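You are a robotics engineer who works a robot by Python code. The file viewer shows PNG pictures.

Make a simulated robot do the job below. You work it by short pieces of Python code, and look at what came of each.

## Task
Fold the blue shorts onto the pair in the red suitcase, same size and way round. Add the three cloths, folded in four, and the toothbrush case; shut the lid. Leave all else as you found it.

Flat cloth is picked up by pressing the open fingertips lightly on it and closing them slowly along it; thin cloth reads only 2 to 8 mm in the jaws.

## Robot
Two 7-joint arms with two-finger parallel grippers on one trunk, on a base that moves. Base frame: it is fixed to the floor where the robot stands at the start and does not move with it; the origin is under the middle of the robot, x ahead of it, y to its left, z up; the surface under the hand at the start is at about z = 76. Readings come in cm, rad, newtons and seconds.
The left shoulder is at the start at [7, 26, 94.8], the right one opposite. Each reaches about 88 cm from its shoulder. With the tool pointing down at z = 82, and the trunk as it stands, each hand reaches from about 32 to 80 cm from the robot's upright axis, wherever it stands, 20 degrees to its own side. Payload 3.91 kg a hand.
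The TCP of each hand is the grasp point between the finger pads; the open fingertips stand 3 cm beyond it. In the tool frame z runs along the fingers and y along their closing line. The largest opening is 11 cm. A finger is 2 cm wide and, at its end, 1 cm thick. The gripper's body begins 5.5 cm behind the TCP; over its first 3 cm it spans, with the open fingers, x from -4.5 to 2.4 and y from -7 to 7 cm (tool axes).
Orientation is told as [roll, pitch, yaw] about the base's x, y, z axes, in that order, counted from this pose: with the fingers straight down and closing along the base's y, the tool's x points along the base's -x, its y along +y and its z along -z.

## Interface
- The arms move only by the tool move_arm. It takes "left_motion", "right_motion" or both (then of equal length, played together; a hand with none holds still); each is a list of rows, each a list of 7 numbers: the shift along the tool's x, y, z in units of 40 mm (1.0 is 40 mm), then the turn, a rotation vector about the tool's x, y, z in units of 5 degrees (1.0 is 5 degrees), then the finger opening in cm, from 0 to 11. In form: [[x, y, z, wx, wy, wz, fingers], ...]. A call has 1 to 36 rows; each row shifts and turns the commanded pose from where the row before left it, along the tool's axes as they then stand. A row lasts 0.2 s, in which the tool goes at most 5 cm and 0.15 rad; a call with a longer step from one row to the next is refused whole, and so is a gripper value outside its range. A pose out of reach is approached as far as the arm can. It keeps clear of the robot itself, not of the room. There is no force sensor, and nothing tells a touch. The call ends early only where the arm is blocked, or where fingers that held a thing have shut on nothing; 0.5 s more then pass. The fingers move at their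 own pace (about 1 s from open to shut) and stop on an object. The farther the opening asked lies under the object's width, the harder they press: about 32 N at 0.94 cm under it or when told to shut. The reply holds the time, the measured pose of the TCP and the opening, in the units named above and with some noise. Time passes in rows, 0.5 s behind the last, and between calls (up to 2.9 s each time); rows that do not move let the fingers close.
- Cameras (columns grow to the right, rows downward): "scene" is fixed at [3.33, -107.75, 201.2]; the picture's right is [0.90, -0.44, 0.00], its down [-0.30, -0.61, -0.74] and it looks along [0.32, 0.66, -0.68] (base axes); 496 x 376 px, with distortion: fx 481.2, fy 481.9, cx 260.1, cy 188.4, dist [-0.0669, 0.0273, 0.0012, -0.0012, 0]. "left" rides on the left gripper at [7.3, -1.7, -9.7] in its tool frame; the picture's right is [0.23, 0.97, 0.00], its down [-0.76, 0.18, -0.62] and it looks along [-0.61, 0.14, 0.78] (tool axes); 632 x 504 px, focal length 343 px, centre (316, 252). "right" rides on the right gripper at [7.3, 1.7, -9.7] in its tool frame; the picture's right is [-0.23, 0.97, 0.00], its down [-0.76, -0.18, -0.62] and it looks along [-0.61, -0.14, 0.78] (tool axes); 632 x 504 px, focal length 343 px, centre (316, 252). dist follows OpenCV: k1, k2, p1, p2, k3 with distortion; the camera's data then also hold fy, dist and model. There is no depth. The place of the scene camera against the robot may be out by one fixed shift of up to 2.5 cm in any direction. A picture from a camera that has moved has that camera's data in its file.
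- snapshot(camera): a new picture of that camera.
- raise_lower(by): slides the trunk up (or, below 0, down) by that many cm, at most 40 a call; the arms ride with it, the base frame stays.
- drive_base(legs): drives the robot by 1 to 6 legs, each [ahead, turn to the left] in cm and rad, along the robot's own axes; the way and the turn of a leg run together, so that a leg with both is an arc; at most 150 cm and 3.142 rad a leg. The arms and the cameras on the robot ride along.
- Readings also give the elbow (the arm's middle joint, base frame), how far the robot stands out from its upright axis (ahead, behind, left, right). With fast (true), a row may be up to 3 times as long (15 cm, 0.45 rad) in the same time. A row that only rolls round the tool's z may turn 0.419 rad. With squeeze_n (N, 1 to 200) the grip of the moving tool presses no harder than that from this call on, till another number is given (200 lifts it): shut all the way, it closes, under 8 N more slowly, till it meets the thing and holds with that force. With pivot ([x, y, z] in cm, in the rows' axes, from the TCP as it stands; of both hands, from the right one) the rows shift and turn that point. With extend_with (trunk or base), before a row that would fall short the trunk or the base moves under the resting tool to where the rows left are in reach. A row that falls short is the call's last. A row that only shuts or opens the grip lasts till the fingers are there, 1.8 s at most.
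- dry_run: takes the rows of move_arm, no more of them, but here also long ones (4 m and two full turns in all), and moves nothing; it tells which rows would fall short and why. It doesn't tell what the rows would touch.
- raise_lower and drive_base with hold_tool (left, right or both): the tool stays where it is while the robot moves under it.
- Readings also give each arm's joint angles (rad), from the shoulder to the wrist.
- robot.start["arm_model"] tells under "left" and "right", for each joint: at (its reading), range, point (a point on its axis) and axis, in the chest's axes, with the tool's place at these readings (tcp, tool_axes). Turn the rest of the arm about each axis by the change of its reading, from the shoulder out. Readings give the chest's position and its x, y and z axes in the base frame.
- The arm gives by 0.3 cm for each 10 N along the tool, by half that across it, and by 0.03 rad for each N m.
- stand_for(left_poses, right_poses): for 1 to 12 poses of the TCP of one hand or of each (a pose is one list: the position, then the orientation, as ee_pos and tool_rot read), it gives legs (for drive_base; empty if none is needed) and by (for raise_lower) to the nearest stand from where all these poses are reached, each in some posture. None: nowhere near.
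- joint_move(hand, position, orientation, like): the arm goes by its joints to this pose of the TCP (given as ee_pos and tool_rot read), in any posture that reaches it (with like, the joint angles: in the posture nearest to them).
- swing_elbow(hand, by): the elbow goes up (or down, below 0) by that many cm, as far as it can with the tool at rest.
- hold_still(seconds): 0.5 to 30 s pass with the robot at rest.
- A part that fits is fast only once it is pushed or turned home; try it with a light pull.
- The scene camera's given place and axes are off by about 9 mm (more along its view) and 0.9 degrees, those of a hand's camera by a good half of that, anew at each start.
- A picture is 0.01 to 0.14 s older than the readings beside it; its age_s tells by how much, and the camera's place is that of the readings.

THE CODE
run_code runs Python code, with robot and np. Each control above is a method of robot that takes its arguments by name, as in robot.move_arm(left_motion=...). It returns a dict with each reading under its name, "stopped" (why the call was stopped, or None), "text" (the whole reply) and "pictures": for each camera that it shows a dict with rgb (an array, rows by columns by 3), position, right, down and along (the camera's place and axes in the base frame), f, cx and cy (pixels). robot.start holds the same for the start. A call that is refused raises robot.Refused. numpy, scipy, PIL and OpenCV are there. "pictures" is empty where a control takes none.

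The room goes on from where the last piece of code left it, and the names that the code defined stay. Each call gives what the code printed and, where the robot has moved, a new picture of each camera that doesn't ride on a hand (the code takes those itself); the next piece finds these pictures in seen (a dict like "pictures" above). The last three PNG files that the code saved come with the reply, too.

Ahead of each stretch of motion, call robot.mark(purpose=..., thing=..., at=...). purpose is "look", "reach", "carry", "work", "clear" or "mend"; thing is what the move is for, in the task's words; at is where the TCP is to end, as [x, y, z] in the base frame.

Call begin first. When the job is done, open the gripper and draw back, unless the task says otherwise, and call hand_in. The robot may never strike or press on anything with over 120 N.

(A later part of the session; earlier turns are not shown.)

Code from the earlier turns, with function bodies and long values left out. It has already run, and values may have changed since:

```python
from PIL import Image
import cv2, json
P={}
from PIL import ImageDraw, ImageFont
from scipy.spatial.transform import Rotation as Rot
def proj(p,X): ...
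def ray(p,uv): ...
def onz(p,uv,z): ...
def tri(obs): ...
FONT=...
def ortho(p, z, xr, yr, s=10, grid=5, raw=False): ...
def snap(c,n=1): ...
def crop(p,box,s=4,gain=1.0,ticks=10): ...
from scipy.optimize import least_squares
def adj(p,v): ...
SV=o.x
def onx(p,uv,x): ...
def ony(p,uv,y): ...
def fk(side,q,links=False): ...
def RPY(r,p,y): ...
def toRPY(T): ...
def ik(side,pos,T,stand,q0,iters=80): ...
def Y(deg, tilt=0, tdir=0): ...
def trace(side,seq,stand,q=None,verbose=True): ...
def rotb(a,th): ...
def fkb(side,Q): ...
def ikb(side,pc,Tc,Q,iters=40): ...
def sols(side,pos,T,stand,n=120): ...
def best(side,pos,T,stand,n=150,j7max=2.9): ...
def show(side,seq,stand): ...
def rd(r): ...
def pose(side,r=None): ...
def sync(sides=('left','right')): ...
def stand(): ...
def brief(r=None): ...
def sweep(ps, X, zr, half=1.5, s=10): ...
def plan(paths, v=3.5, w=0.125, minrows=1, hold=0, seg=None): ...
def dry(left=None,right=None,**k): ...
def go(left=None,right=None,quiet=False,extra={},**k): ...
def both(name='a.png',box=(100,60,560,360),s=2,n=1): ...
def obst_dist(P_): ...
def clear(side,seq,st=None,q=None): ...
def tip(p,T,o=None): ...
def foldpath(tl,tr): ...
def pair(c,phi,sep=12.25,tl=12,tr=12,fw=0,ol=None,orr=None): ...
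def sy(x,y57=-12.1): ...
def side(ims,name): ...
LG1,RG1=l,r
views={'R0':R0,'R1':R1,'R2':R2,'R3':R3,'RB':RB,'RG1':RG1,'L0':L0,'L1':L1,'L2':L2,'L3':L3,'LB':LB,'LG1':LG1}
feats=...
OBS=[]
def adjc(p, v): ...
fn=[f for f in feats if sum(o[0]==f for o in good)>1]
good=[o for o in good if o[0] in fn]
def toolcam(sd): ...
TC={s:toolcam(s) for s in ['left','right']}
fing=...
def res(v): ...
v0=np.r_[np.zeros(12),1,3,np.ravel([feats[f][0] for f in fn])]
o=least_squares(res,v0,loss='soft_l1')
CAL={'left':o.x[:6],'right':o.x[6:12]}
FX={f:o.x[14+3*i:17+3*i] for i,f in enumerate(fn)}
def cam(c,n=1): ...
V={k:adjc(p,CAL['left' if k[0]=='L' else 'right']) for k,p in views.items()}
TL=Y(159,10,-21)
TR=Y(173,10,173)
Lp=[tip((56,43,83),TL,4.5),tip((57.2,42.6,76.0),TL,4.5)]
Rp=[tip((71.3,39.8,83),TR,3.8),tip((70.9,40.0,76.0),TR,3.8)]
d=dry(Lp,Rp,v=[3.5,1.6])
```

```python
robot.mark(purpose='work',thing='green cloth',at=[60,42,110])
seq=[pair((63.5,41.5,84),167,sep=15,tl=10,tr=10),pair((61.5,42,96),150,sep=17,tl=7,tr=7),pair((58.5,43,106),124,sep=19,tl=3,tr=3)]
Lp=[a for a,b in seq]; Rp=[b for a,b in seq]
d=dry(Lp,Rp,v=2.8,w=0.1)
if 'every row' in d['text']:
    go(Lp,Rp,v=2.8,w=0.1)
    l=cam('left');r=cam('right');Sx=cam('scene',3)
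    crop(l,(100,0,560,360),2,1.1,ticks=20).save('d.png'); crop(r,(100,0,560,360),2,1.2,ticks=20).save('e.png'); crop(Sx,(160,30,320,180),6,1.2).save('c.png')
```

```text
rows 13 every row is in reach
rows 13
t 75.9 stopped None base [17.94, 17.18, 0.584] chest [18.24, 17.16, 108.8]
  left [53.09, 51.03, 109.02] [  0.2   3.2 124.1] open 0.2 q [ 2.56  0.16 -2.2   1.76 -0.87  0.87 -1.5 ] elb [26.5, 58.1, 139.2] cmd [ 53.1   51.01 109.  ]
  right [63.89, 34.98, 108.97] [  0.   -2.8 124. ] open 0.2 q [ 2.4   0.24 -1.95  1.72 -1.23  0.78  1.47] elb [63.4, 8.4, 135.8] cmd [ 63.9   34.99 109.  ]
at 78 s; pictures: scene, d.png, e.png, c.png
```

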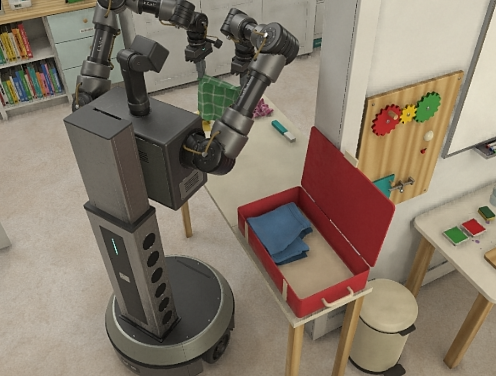

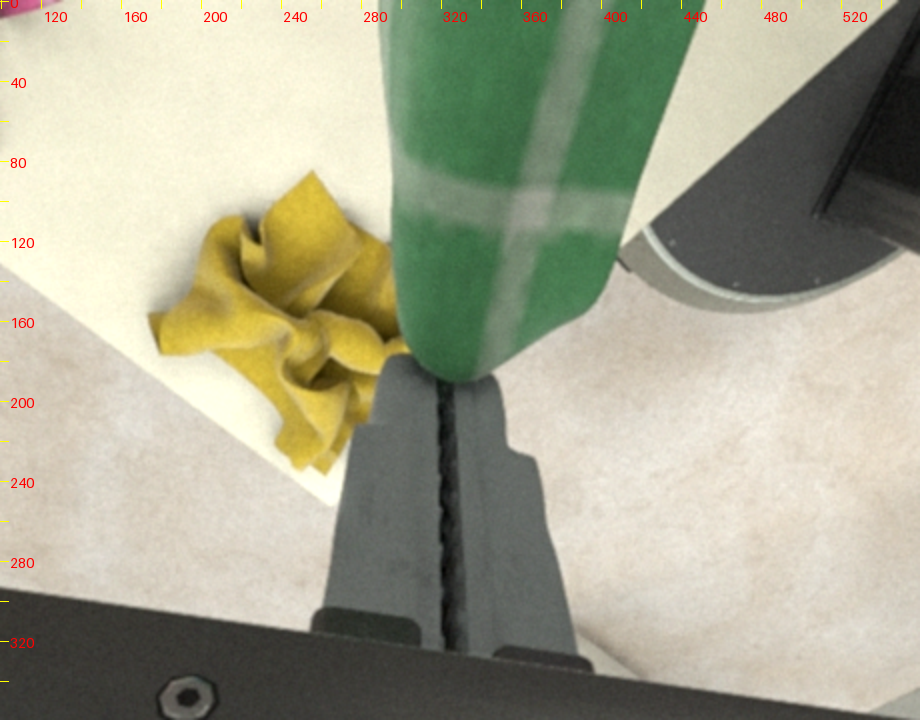

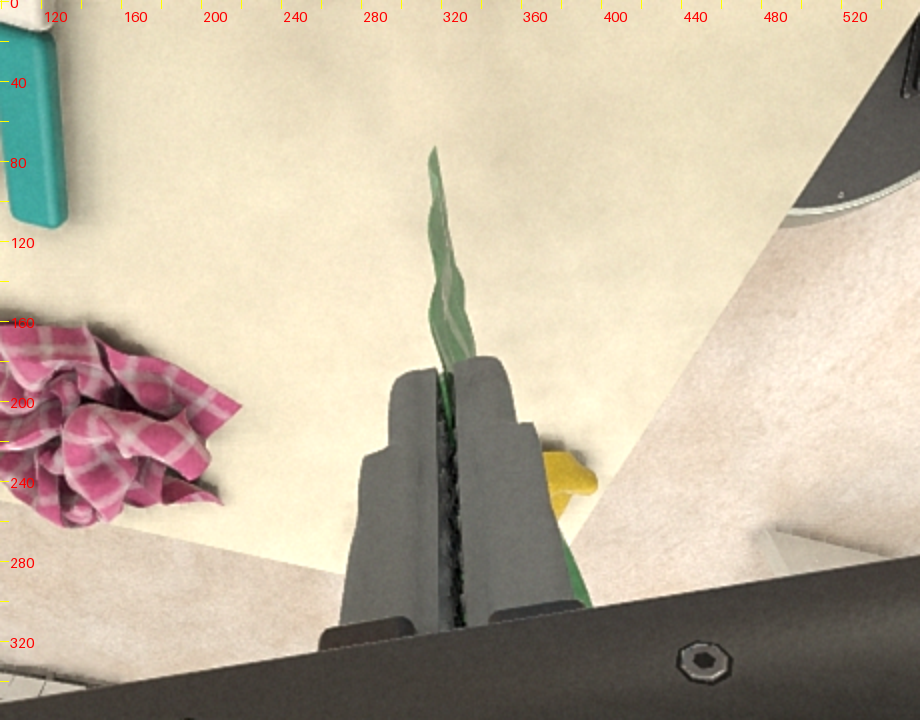

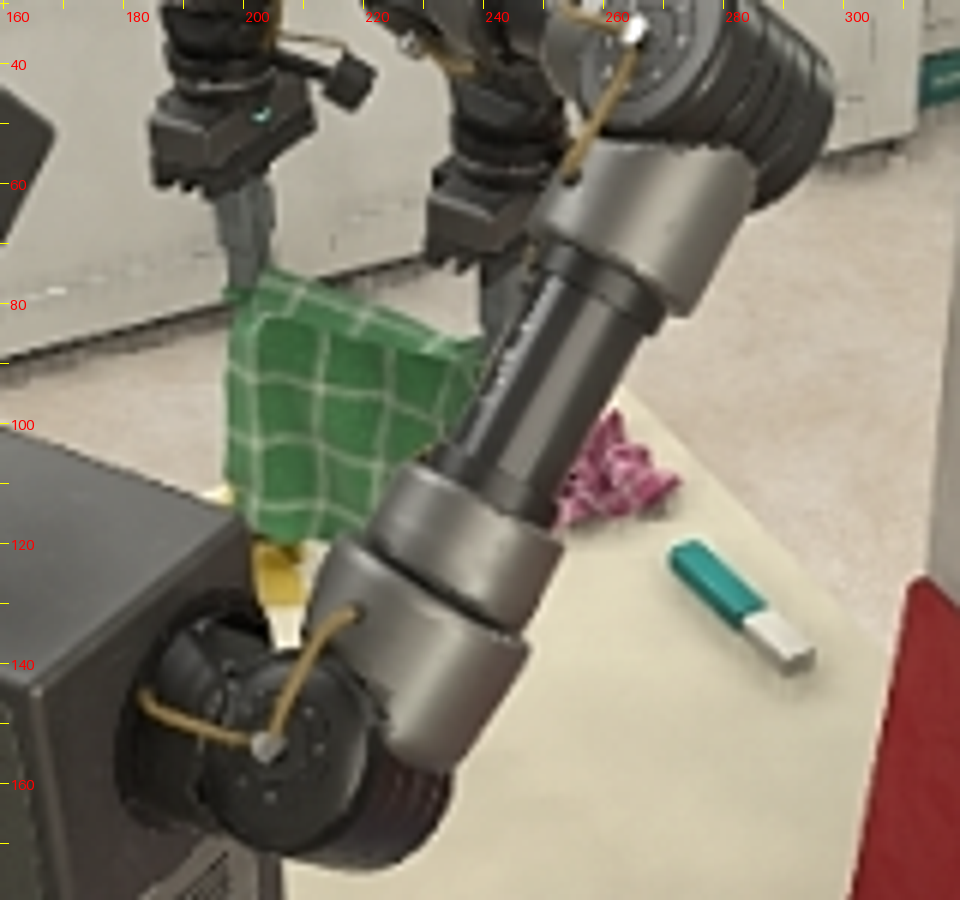

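```python
PK1=r
r=rd(robot.drive_base(legs=[[0,-0.52]])); sync(); brief()
l=cam('left');r=cam('right');Sx=cam('scene',4)
crop(Sx,(200,70,320,200),8,1.2).save('c.png')
def vplane(p,a,b,zr,s=20,pad=6,off=0):
    # picture on the upright plane through the points a and b (a on the left)
    a=np.array(a[:2]);b=np.array(b[:2]);L=np.linalg.norm(b-a);u=(b-a)/L; n=np.array([-u[1],u[0]])
    us=np.arange(-pad,L+pad,1/s); zs=np.arange(zr[1],zr[0],-1/s)
    XY=a+n*off+us[:,None]*u
    X=np.concatenate([np.repeat(XY[None],len(zs),0),np.repeat(zs[:,None,None],len(us),1)],2)
    uv=proj(p,X).astype(np.float32); im=Image.fromarray(cv2.remap(p['rgb'],uv[...,0],uv[...,1],cv2.INTER_CUBIC)); d=ImageDraw.Draw(im)
    for z in range(int(np.ceil(zr[0]/5)*5),int(zr[1])+1,5): d.line([0,(zr[1]-z)*s,15,(zr[1]-z)*s],fill=(255,0,0)); d.text((16,(zr[1]-z)*s-7),str(z),fill=(255,0,0),font=FONT)
    for t in range(0,int(L+pad),5): d.line([(t+pad)*s,0,(t+pad)*s,15],fill=(255,0,0)); d.text(((t+pad)*s,15),str(t),fill=(255,0,0),font=FONT)
    return im
vplane(Sx,pose('left')[0],pose('right')[0],(78,114)).save('d.png')
crop(r,(100,0,560,360),2,1.2,ticks=20).save('e.png')
```

```text
t 80.5 stopped None base [18.41, 17.21, 0.072] chest [18.24, 17.24, 108.8]
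  left [65.19, 29.59, 108.95] [ 0.2  3.2 94.7] open 0.2 q [ 2.55  0.16 -2.2   1.77 -0.87  0.87 -1.5 ] elb [45.6, 48.8, 139.2] cmd [ 65.19  29.59 108.95]
  right [66.77, 10.43, 108.96] [ 0.  -2.9 94.8] open 0.2 q [ 2.4   0.24 -1.94  1.72 -1.23  0.78  1.47] elb [53.4, -12.7, 135.7] cmd [ 66.77  10.43 108.96]
at 82 s; pictures: scene, c.png, d.png, e.png
```

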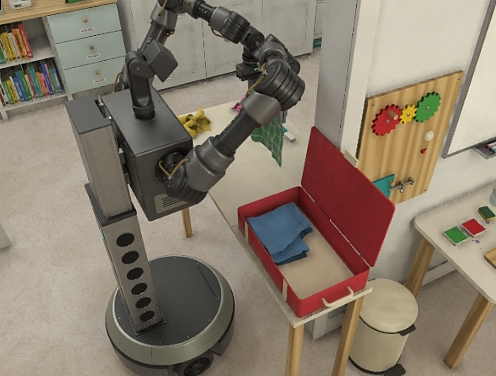

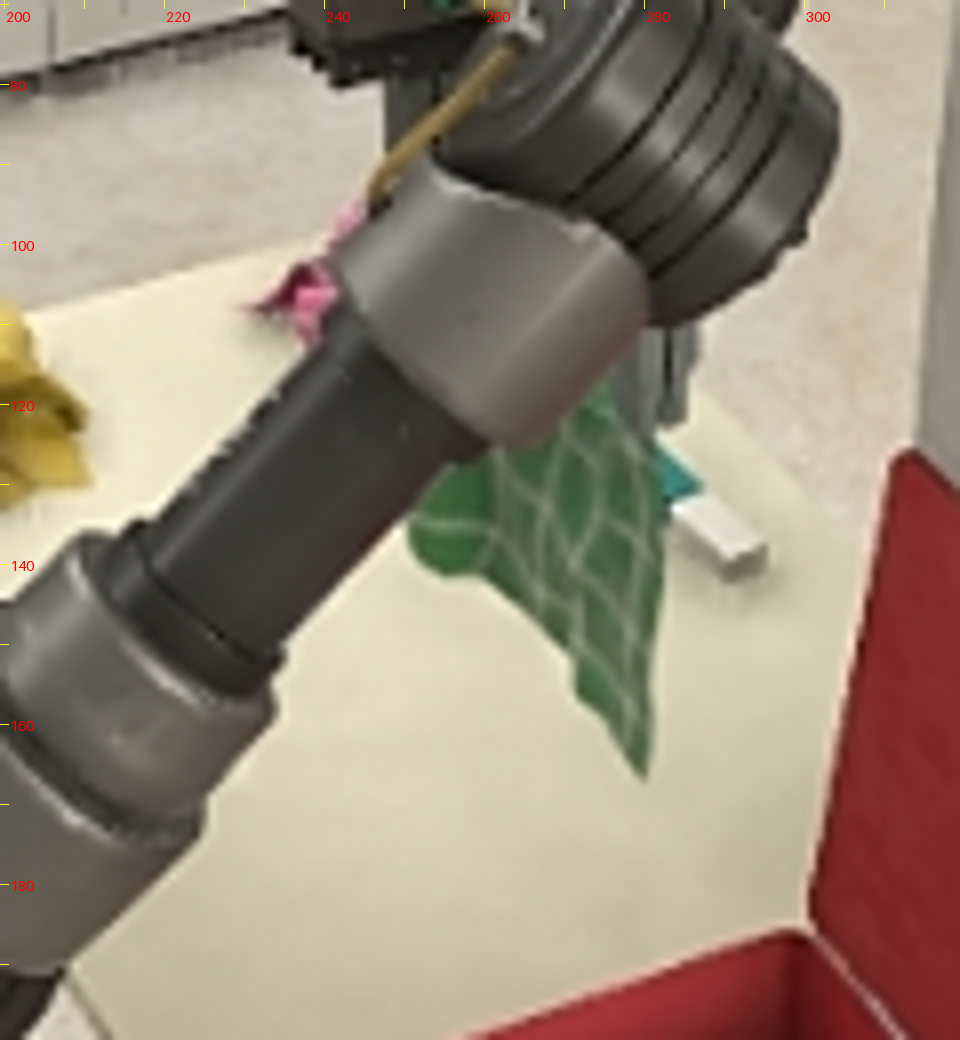

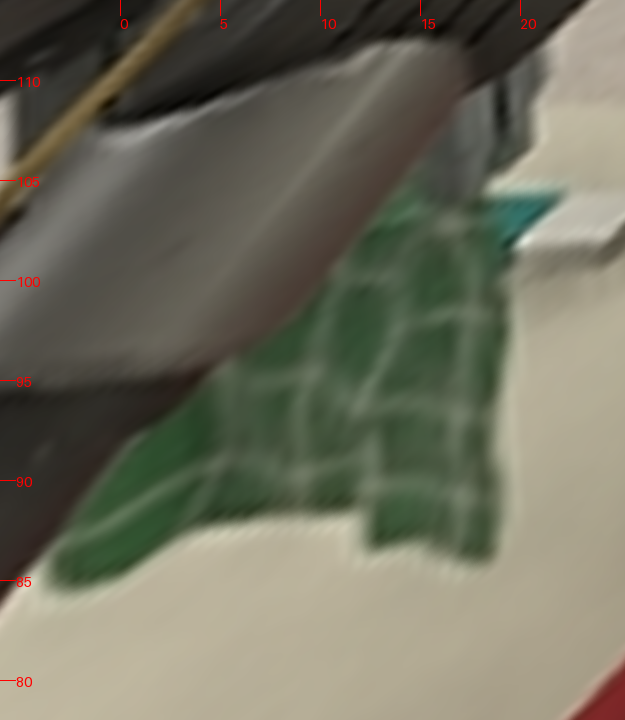

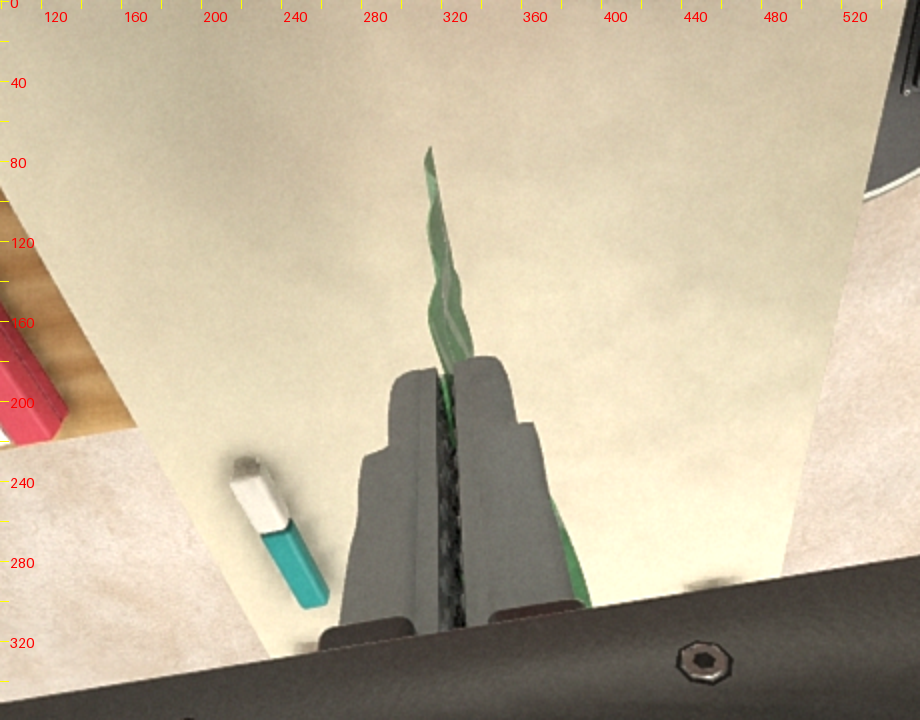

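```python
print(tri([(r,(315,73)),(Sx,(279.9,167))]), pose('right')[0])
ortho(V['RG1'],76.2,(53,69),(35,51),s=45,grid=1).save('a.png')
```

```text
(array([66.75, 10.51, 86.31]), [array([4. , 2.1]), array([1. , 0.2])]) [ 66.77  10.43 108.96]
at 82 s; pictures: a.png
```

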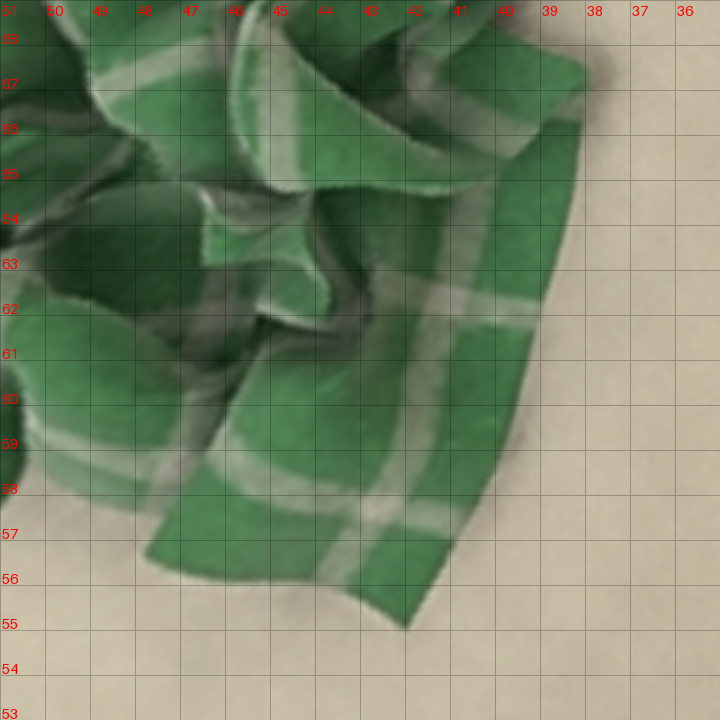

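```python
def pr(x,y,z,phi=93,sep=21.2,dz=0,dx=0,fw=0,ol=None,orr=None):
    a,b=pair((x,y,z),phi,sep=sep,tl=0,tr=0,fw=fw,ol=ol,orr=orr)
    f=np.array([np.sin(np.radians(phi)),-np.cos(np.radians(phi)),0]); d=np.array([0,0,dz/2])-f*dx/2
    return (a[0]+d,a[1],a[2]),(b[0]-d,b[1],b[2])
def run(seq,check=True,**k):
    Lp=[a for a,b in seq]; Rp=[b for a,b in seq]
    kk={a:b for a,b in k.items() if a in('v','w','seg')}
    if check:
        d=dry(Lp,Rp,**kk)
        if 'every row' not in d['text']: return False
    return go(Lp,Rp,**k)
robot.mark(purpose='work',thing='green cloth',at=[70,27,86])
seq=[pr(57,25,101,dz=1.2,sep=20.8),pr(53.5,26.5,96.6,dz=1.8),pr(56.5,26.7,94,dz=1.8),pr(62,27,89.7,dz=1.8),pr(70,27.4,82.7,dz=1.8)]
clear('right',[(b[0],b[1]) for a,b in seq])
if run(seq,v=[3,2.5,1.6,1.8,1.8]):
    l=cam('left');r=cam('right')
    ortho(r,76.2,(48,78),(8,45),s=22).save('d.png'); ortho(l,76.2,(48,78),(8,45),s=22).save('e.png'); crop(r,(60,0,632,360),2,1.1,ticks=20).save('c.png')
```

```text
r [ 57.5  14.6 103.4] err 0.0 [ 2.33  0.18 -1.77  2.05 -1.14  0.64  1.96] elb [ 55. -10. 135.] clear [16.6, 16.6, 18.8]
r [54.1 15.9 98.7] err 0.0 [ 2.26  0.12 -1.74  2.18 -1.09  0.5   2.15] elb [ 57.  -8. 132.] clear [14.7, 14.7, 22.3]
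r [57.1 16.1 96.1] err 0.0 [ 2.2   0.11 -1.82  2.11 -1.09  0.44  2.05] elb [ 58.  -7. 130.] clear [13.2, 13.2, 20.2]
r [62.6 16.4 91.8] err 0.0 [ 2.09  0.09 -1.93  1.94 -1.1   0.38  1.86] elb [ 61.  -6. 127.] clear [10.9, 10.8, 17.1]
r [70.6 16.8 84.8] err 0.0 [ 1.91  0.04 -2.05  1.61 -1.09  0.33  1.58] elb [ 63.  -4. 120.] clear [8.3, 6.6, 15.2]
rows 20 every row is in reach
rows 20
t 86.8 stopped None base [18.41, 17.21, 0.072] chest [18.23, 17.16, 108.79]
  left [69.41, 37.91, 86.65] [-0.2 -0.1 93. ] open 0.2 q [ 2.05  0.31 -2.22  1.81 -0.99  0.32 -1.71] elb [56.3, 55.1, 124.0] cmd [69.45 37.99 86.6 ]
  right [70.58, 16.81, 84.76] [ 0.1 -0.2 93.1] open 0.2 q [ 1.93  0.03 -2.08  1.61 -1.06  0.34  1.59] elb [62.8, -4.2, 120.7] cmd [70.55 16.81 84.8 ]
at 87 s; pictures: scene, d.png, e.png, c.png
```

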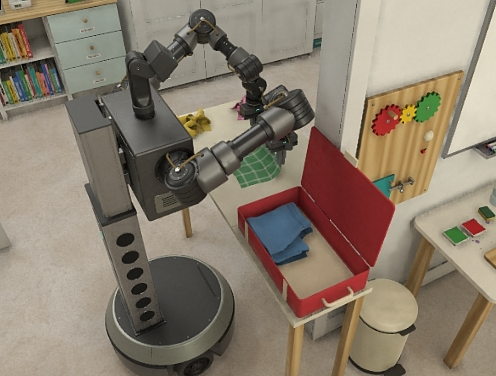

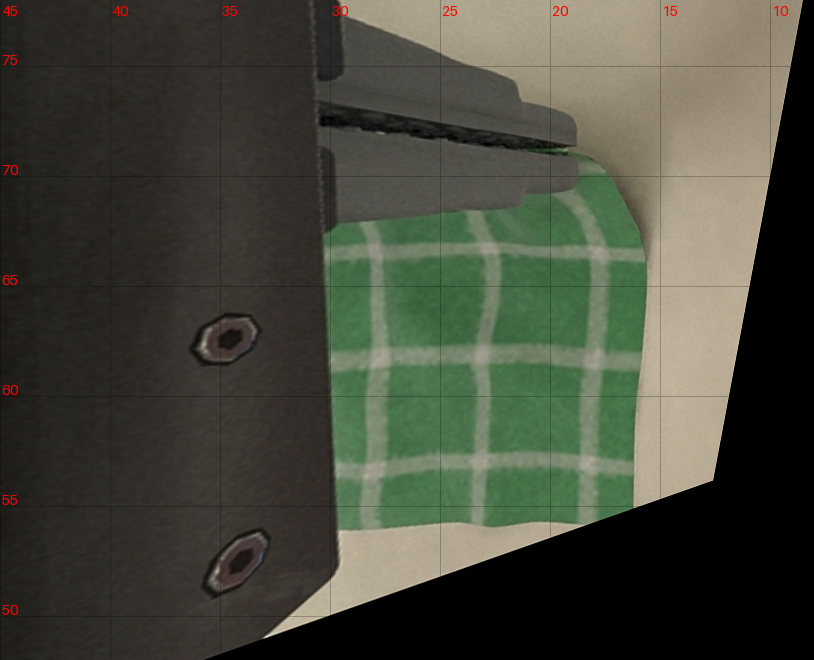

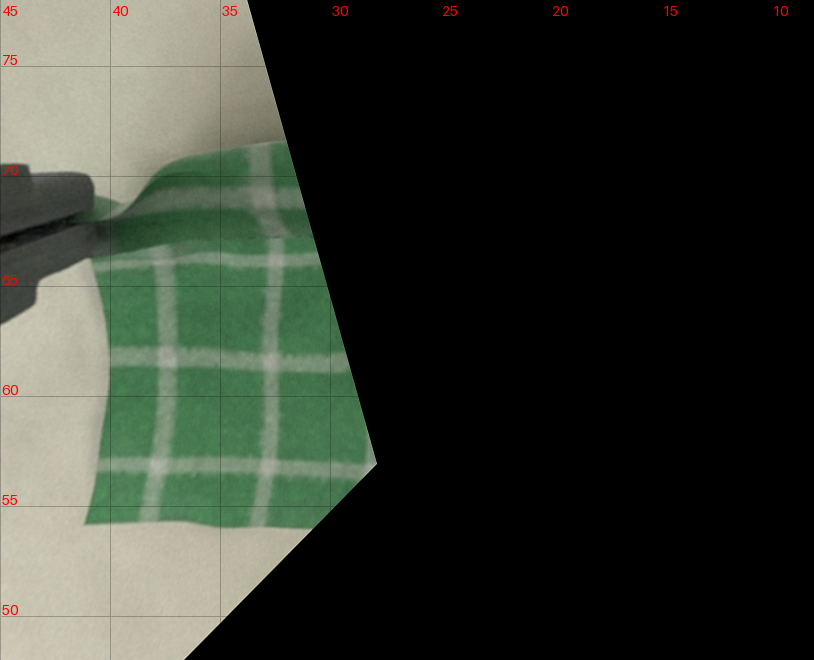

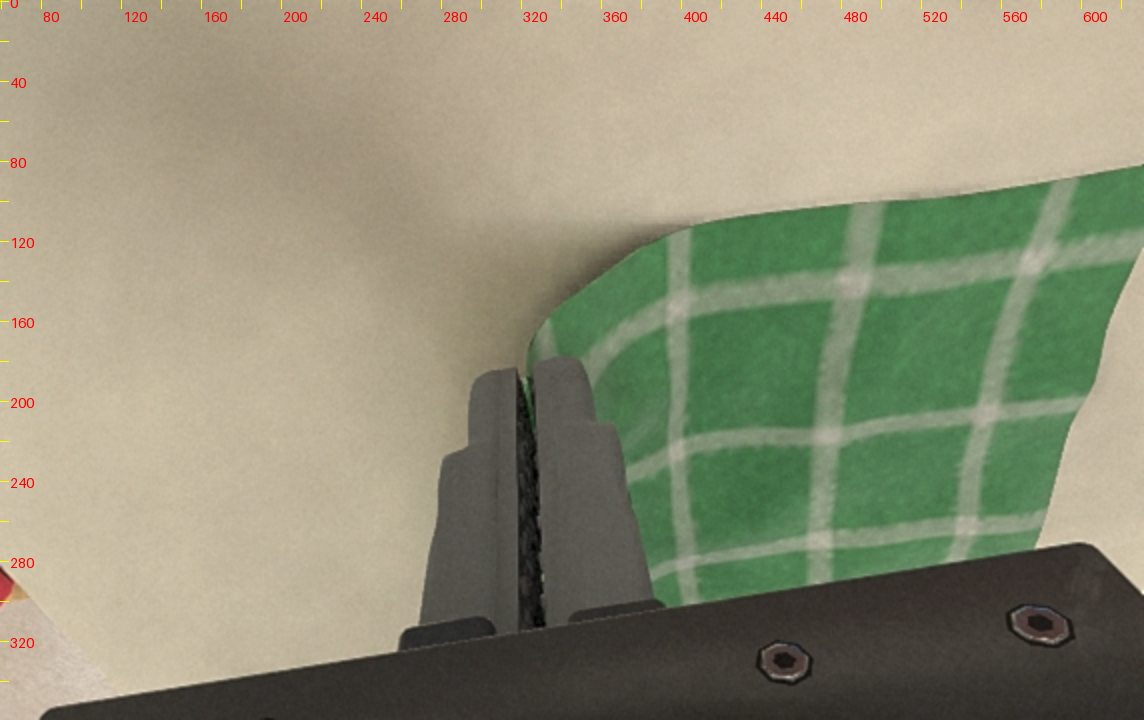

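```python
robot.mark(purpose='work',thing='green cloth',at=[58.5,28.5,80.3])
seq=[pr(66,28,82.2,phi=91.5,dz=1.3,dx=0.6,fw=12),pr(62.5,28.4,80,phi=90.5,dz=0.6,dx=1.3,fw=26),pr(60.1,28.6,77.7,phi=90,dx=1.8,fw=35)]
if run(seq,v=1.5,w=0.1):
    l=cam('left');r=cam('right')
    side([crop(l,(100,0,632,360),2,1.1,ticks=20)],'d.png'); crop(r,(100,0,632,360),2,1.1,ticks=20).save('e.png')
```

```text
rows 11 left hand would fall short: row 10, 11 (row 10: joint 3, 4 at its end (1 is at the shoulder); short by 1.5 cm and 0.052 rad; the last pose is in reach with the trunk moved by 5.0 cm; with extend_with the robot looks for a place from which the rows are in reach)
at 87 s; pictures: scene
```

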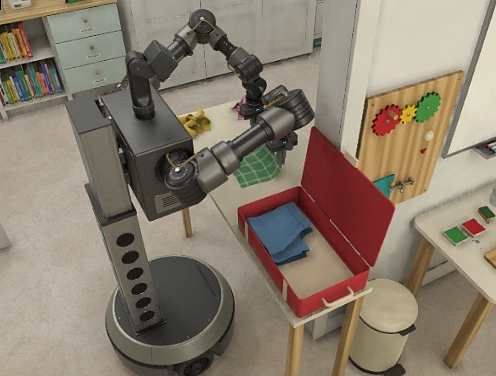

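```python
seq=[pr(66,28,82.2,phi=91.5,dz=1.3,dx=0.6,fw=9),pr(62.5,28.4,80,phi=90.5,dz=0.6,dx=1.3,fw=18),pr(60.1,28.6,77.5,phi=90,dx=1.8,fw=24)]
if run(seq,v=1.5,w=0.1):
    l=cam('left');r=cam('right')
    side([crop(l,(100,0,632,360),2,1.1,ticks=20)],'d.png'); crop(r,(100,0,632,360),2,1.1,ticks=20).save('e.png')
```

```text
rows 11 every row is in reach
rows 11
t 89.3 stopped None base [18.41, 17.21, 0.072] chest [18.25, 17.17, 108.81]
  left [57.97, 39.12, 80.26] [-23.8   0.   89.9] open 0.2 q [ 1.91  0.29 -2.27  2.49 -1.12 -0.62 -1.13] elb [58.2, 54.6, 119.2] cmd [57.98 39.2  80.24]
  right [59.74, 18.01, 80.21] [-23.8   0.   90.1] open 0.2 q [ 1.92 -0.21 -2.1   2.15 -1.19 -0.31  2.38] elb [61.0, 4.7, 119.6] cmd [59.78 18.   80.24]
at 89 s; pictures: scene, d.png, e.png
```

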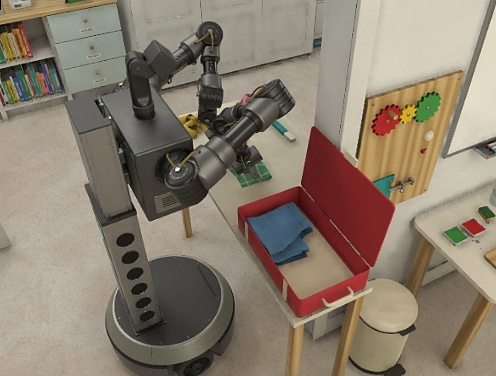

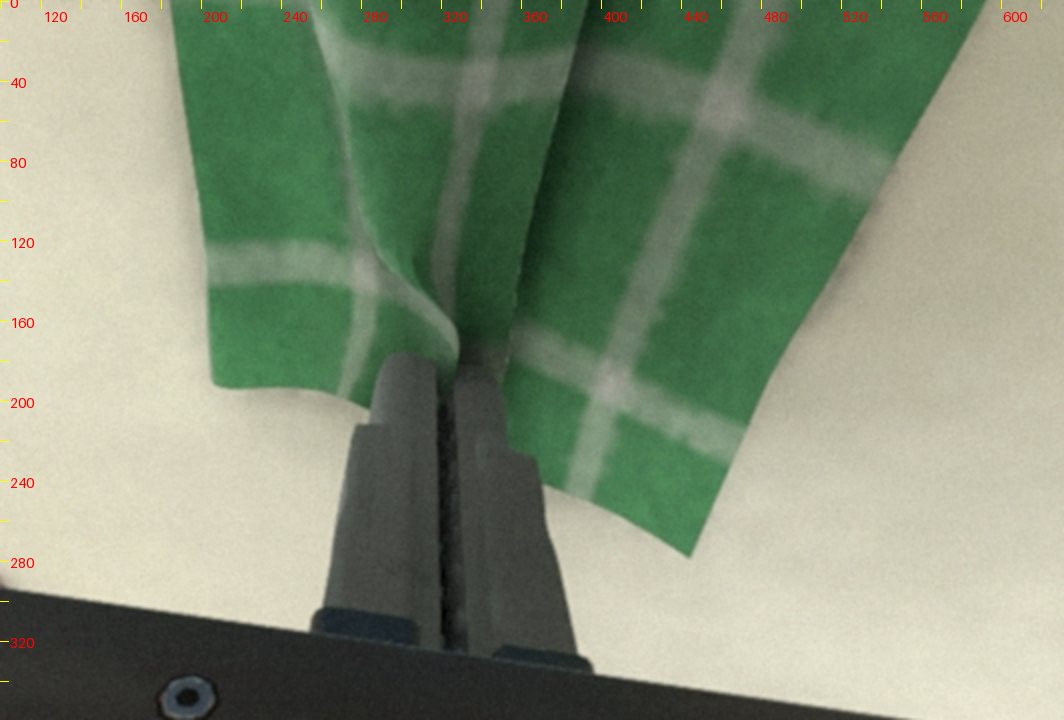

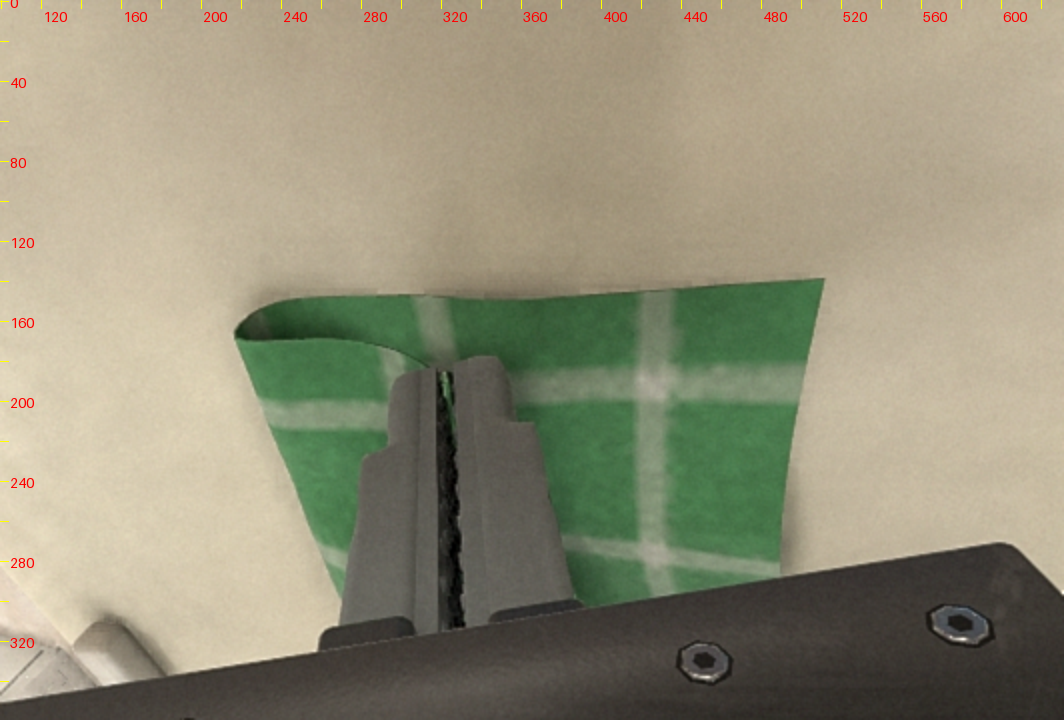

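```python
print(onz(r,(217,165),76.7),onz(r,(295,175),77.2),onz(l,(204,190),76.7),onz(l,(272,195),77))
robot.mark(purpose='clear',thing='green cloth',at=[60,28.6,95])
a0,b0=pr(59.7,28.6,77.5,phi=90,dx=1.8,fw=22)
a1,b1=pr(58.2,28.6,78.0,phi=90,dx=1.8,fw=14,ol=3.6,orr=3.6)
a2,b2=pr(57.5,28.6,83,phi=92,dx=1.8,fw=8,ol=4,orr=4)
run([(a0,b0),(a1,b1),(a2,b2)],v=[1,1.5,2.5],seg=[1,3,0],quiet=True)
robot.mark(purpose='reach',thing='green cloth',at=[60.2,28.6,79.2])
run([(tip((52,52,98),Y(130),4),tip((61,27,89),Y(180),5))],v=3.5,w=0.14)
l=cam('left');r=cam('right',2)
ortho(r,76.4,(48,74),(10,46),s=28).save('d.png')
```

```text
[67.08 16.54 76.7 ] [62.37 16.91 77.2 ] [65.27 41.71 76.7 ] [61.35 40.19 77.  ]
rows 8 every row is in reach
rows 13 every row is in reach
rows 13
t 94.7 stopped None base [18.41, 17.21, 0.072] chest [18.24, 17.17, 108.82]
  left [51.99, 51.91, 101.02] [  0.1   0.1 130. ] open 3.95 q [ 2.61  0.85 -2.2   2.4  -1.24  0.58 -1.07] elb [36.8, 71.3, 131.1] cmd [ 52.  52. 101.]
  right [60.97, 26.96, 92.06] [   0.1   -0.2 -179.7] open 5.0 q [ 2.16 -0.21 -1.99  1.69 -0.95  0.51  0.43] elb [57.1, 4.4, 128.1] cmd [61. 27. 92.]
at 95 s; pictures: scene, d.png
```

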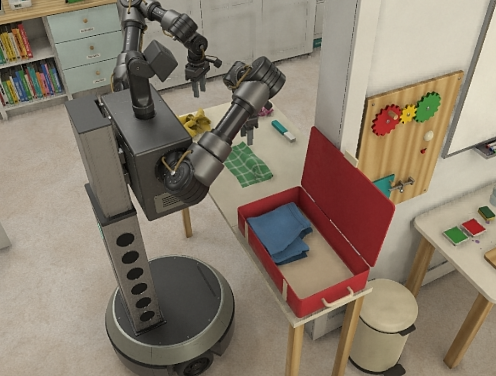

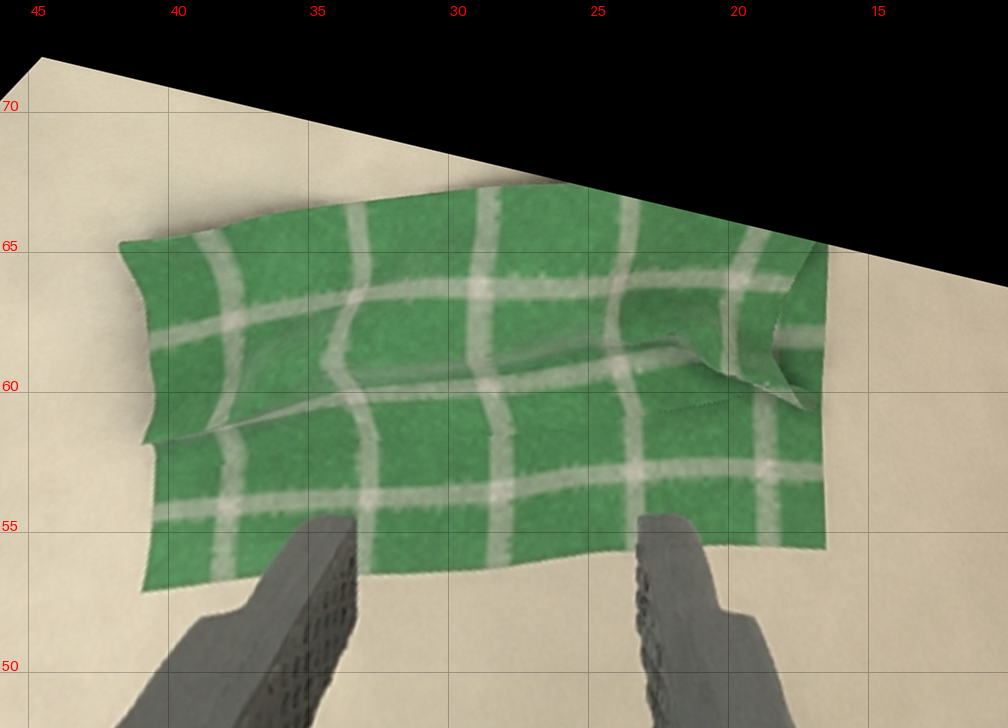

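```python
crop(r,(80,0,580,220),3,1.2,ticks=20).save('a.png')
Sx=cam('scene',6); crop(Sx,(215,135,285,195),16,1.2).save('b.png')
```

```text
at 95 s; pictures: a.png, b.png
```

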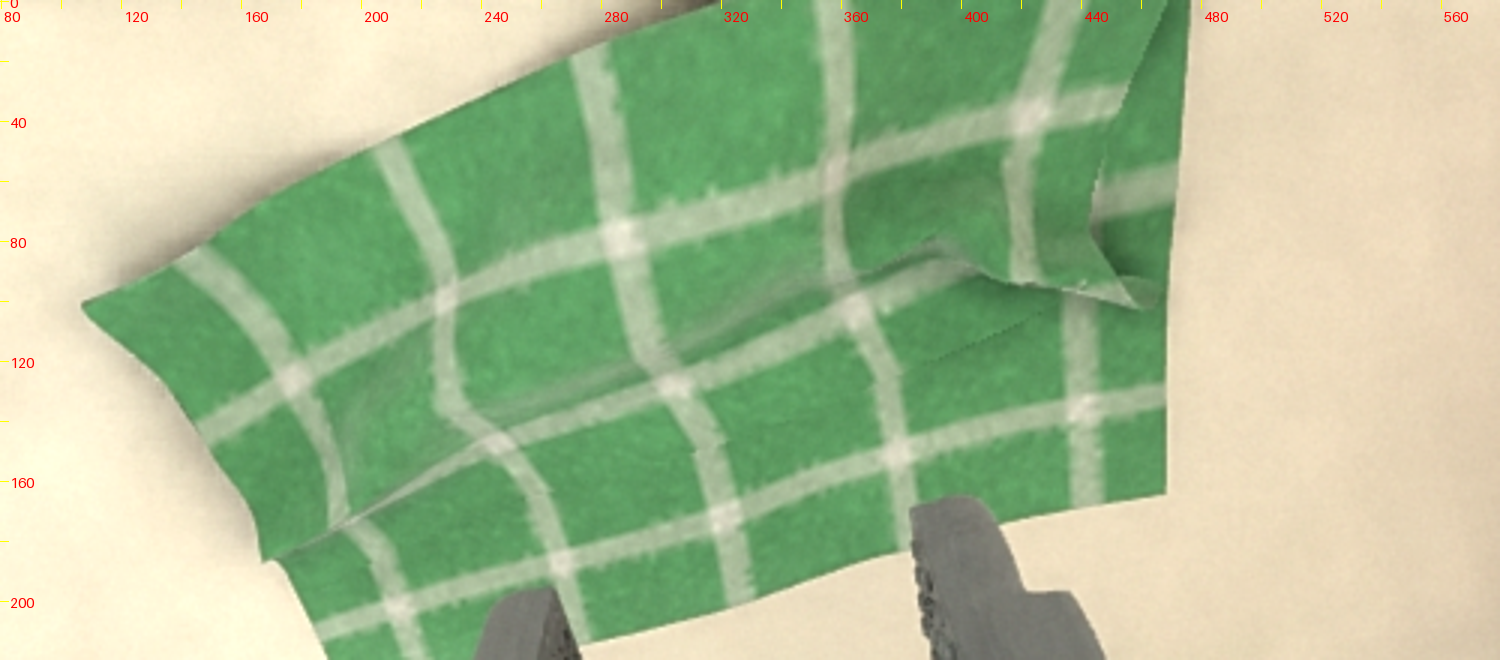

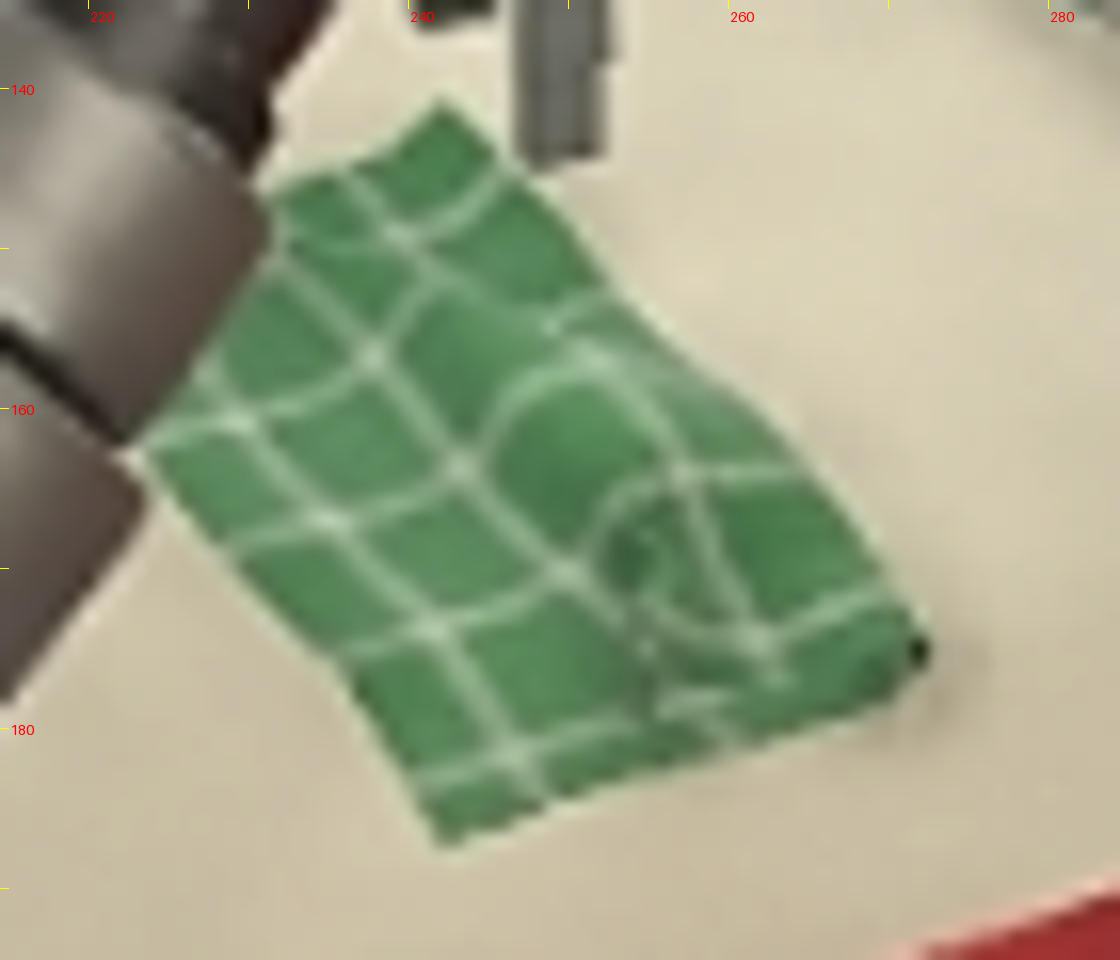

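```python
robot.mark(purpose='mend',thing='green cloth',at=[55,28.6,79])
T=Y(93.5)
seq=[(tip((54.1,39.4,82),T,3.6),tip((55.7,18.3,82),T,3.6)),(tip((54.25,39.2,75.85),T,3.6),tip((55.65,18.1,75.85),T,3.6))]
if run(seq,v=[3.5,1.6],w=0.14,hold=1):
    l,r=both('a.png')
```

```text
rows 16 every row is in reach
rows 17
t 98.4 stopped None base [18.41, 17.21, 0.072] chest [18.12, 17.14, 108.9]
  left [54.31, 39.16, 79.15] [-0.7 -0.1 93.6] open 3.55 q [ 1.91  0.39 -2.22  2.35 -0.99 -0.13 -1.33] elb [57.0, 58.19, 118.9] cmd [54.25 39.2  78.85]
  right [55.6, 18.04, 79.12] [-0.3 -0.1 93.4] open 3.6 q [ 1.83 -0.06 -2.01  2.06 -1.05  0.02  2.07] elb [63.3, -0.9, 117.3] cmd [55.65 18.1  78.85]
at 98 s; pictures: scene, a.png
```

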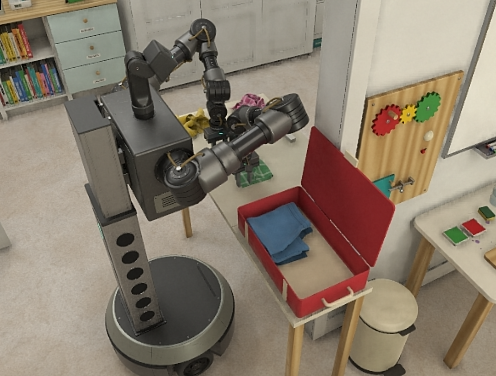

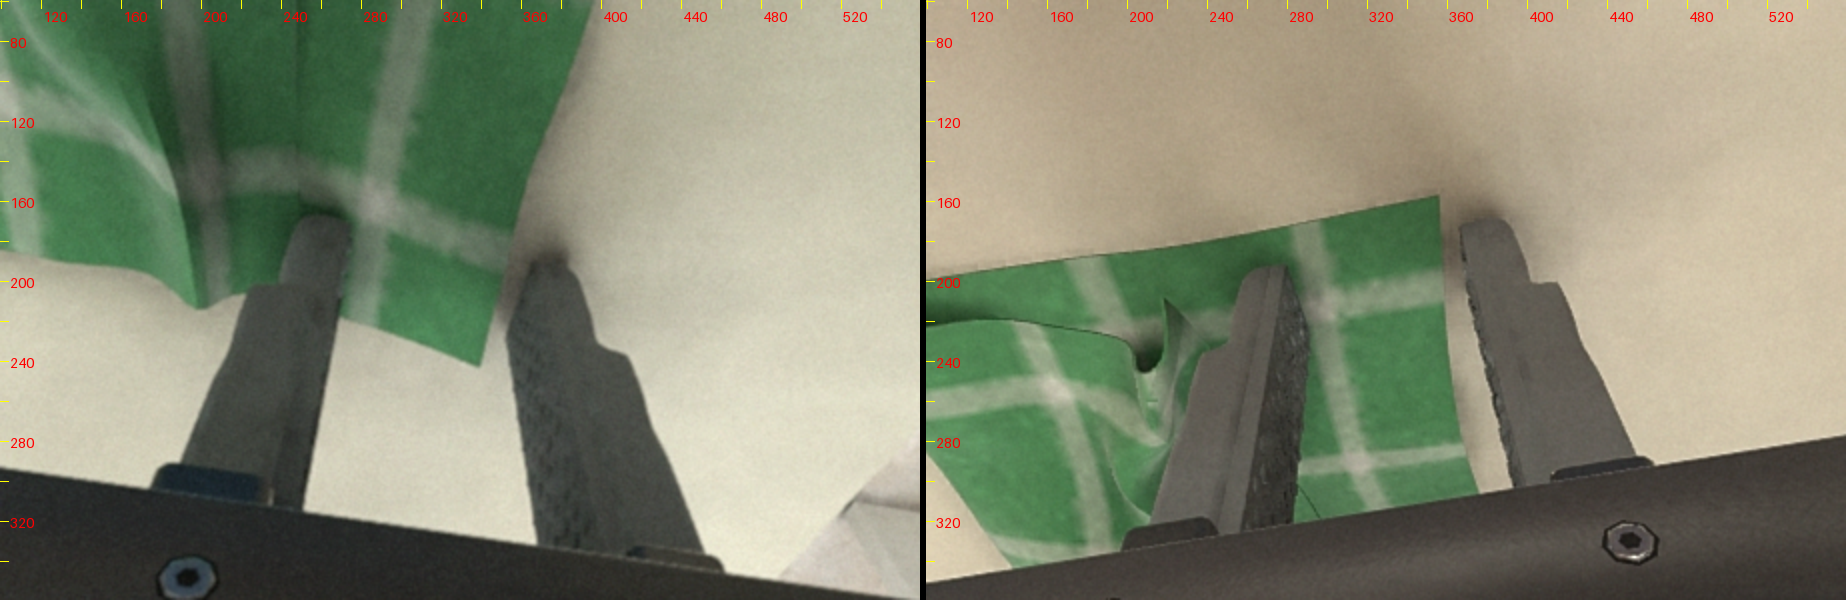

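```python
go([(None,None,0)],[(None,None,0)],seg=[5],hold=2)
l,r=both('a.png')
```

```text
rows 8
t 106.4 stopped None base [18.41, 17.21, 0.072] chest [18.15, 17.13, 108.87]
  left [54.32, 39.11, 79.16] [-0.5  0.  93.4] open 0.2 q [ 1.91  0.4  -2.22  2.35 -0.99 -0.12 -1.34] elb [57.0, 58.3, 118.9] cmd [54.25 39.2  78.85]
  right [55.62, 18.04, 79.13] [-0.2 -0.2 93.7] open 0.2 q [ 1.83 -0.05 -2.01  2.06 -1.05  0.02  2.07] elb [63.3, -1.0, 117.3] cmd [55.65 18.1  78.85]
at 106 s; pictures: scene, a.png
```

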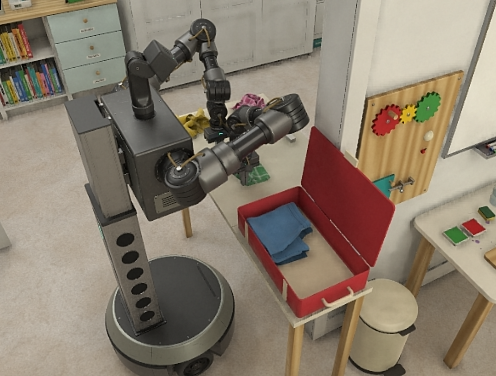

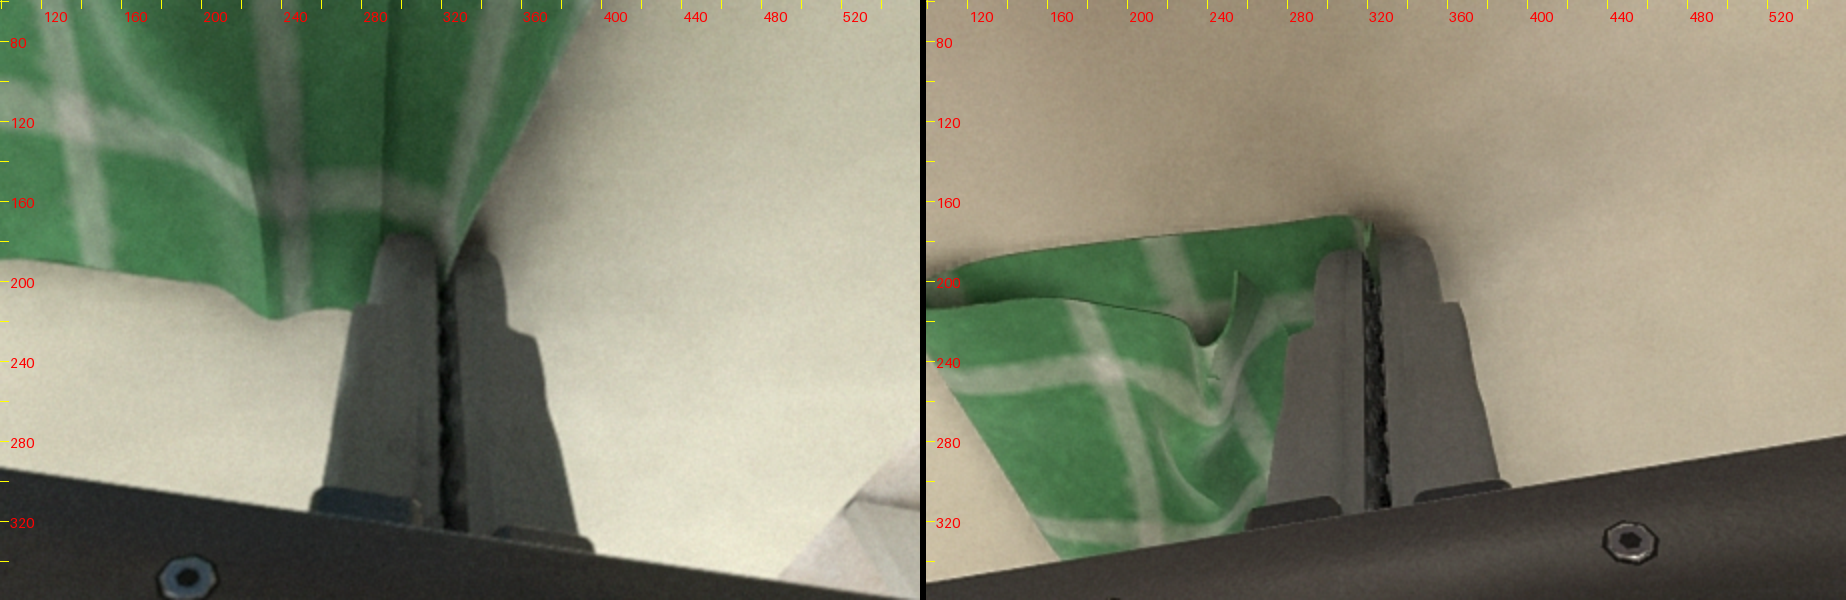

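```python
seq=[pr(54.5,28.6,86,phi=93.5,sep=21.15),pr(53,28.6,100.5,phi=93,sep=21.3)]
if run(seq,v=3):
    l=cam('left');r=cam('right');Sx=cam('scene',4)
    crop(Sx,(190,90,300,200),8,1.2).save('c.png'); crop(r,(160,0,500,300),2,1.1,ticks=20).save('e.png')
```

```text
rows 10 every row is in reach
rows 10
t 108.9 stopped None base [18.41, 17.21, 0.072] chest [18.25, 17.2, 108.89]
  left [52.45, 39.2, 103.56] [ 0.   0.1 93.3] open 0.2 q [ 2.54  0.53 -1.98  2.37 -1.04  0.65 -1.31] elb [42.6, 61.7, 136.2] cmd [ 52.44  39.24 103.5 ]
  right [53.55, 17.91, 103.57] [-0.1 -0.1 93.2] open 0.2 q [ 2.33  0.09 -1.67  2.09 -1.13  0.64  2.12] elb [54.59, -6.9, 134.9] cmd [ 53.56  17.96 103.5 ]
at 111 s; pictures: scene, c.png, e.png
```

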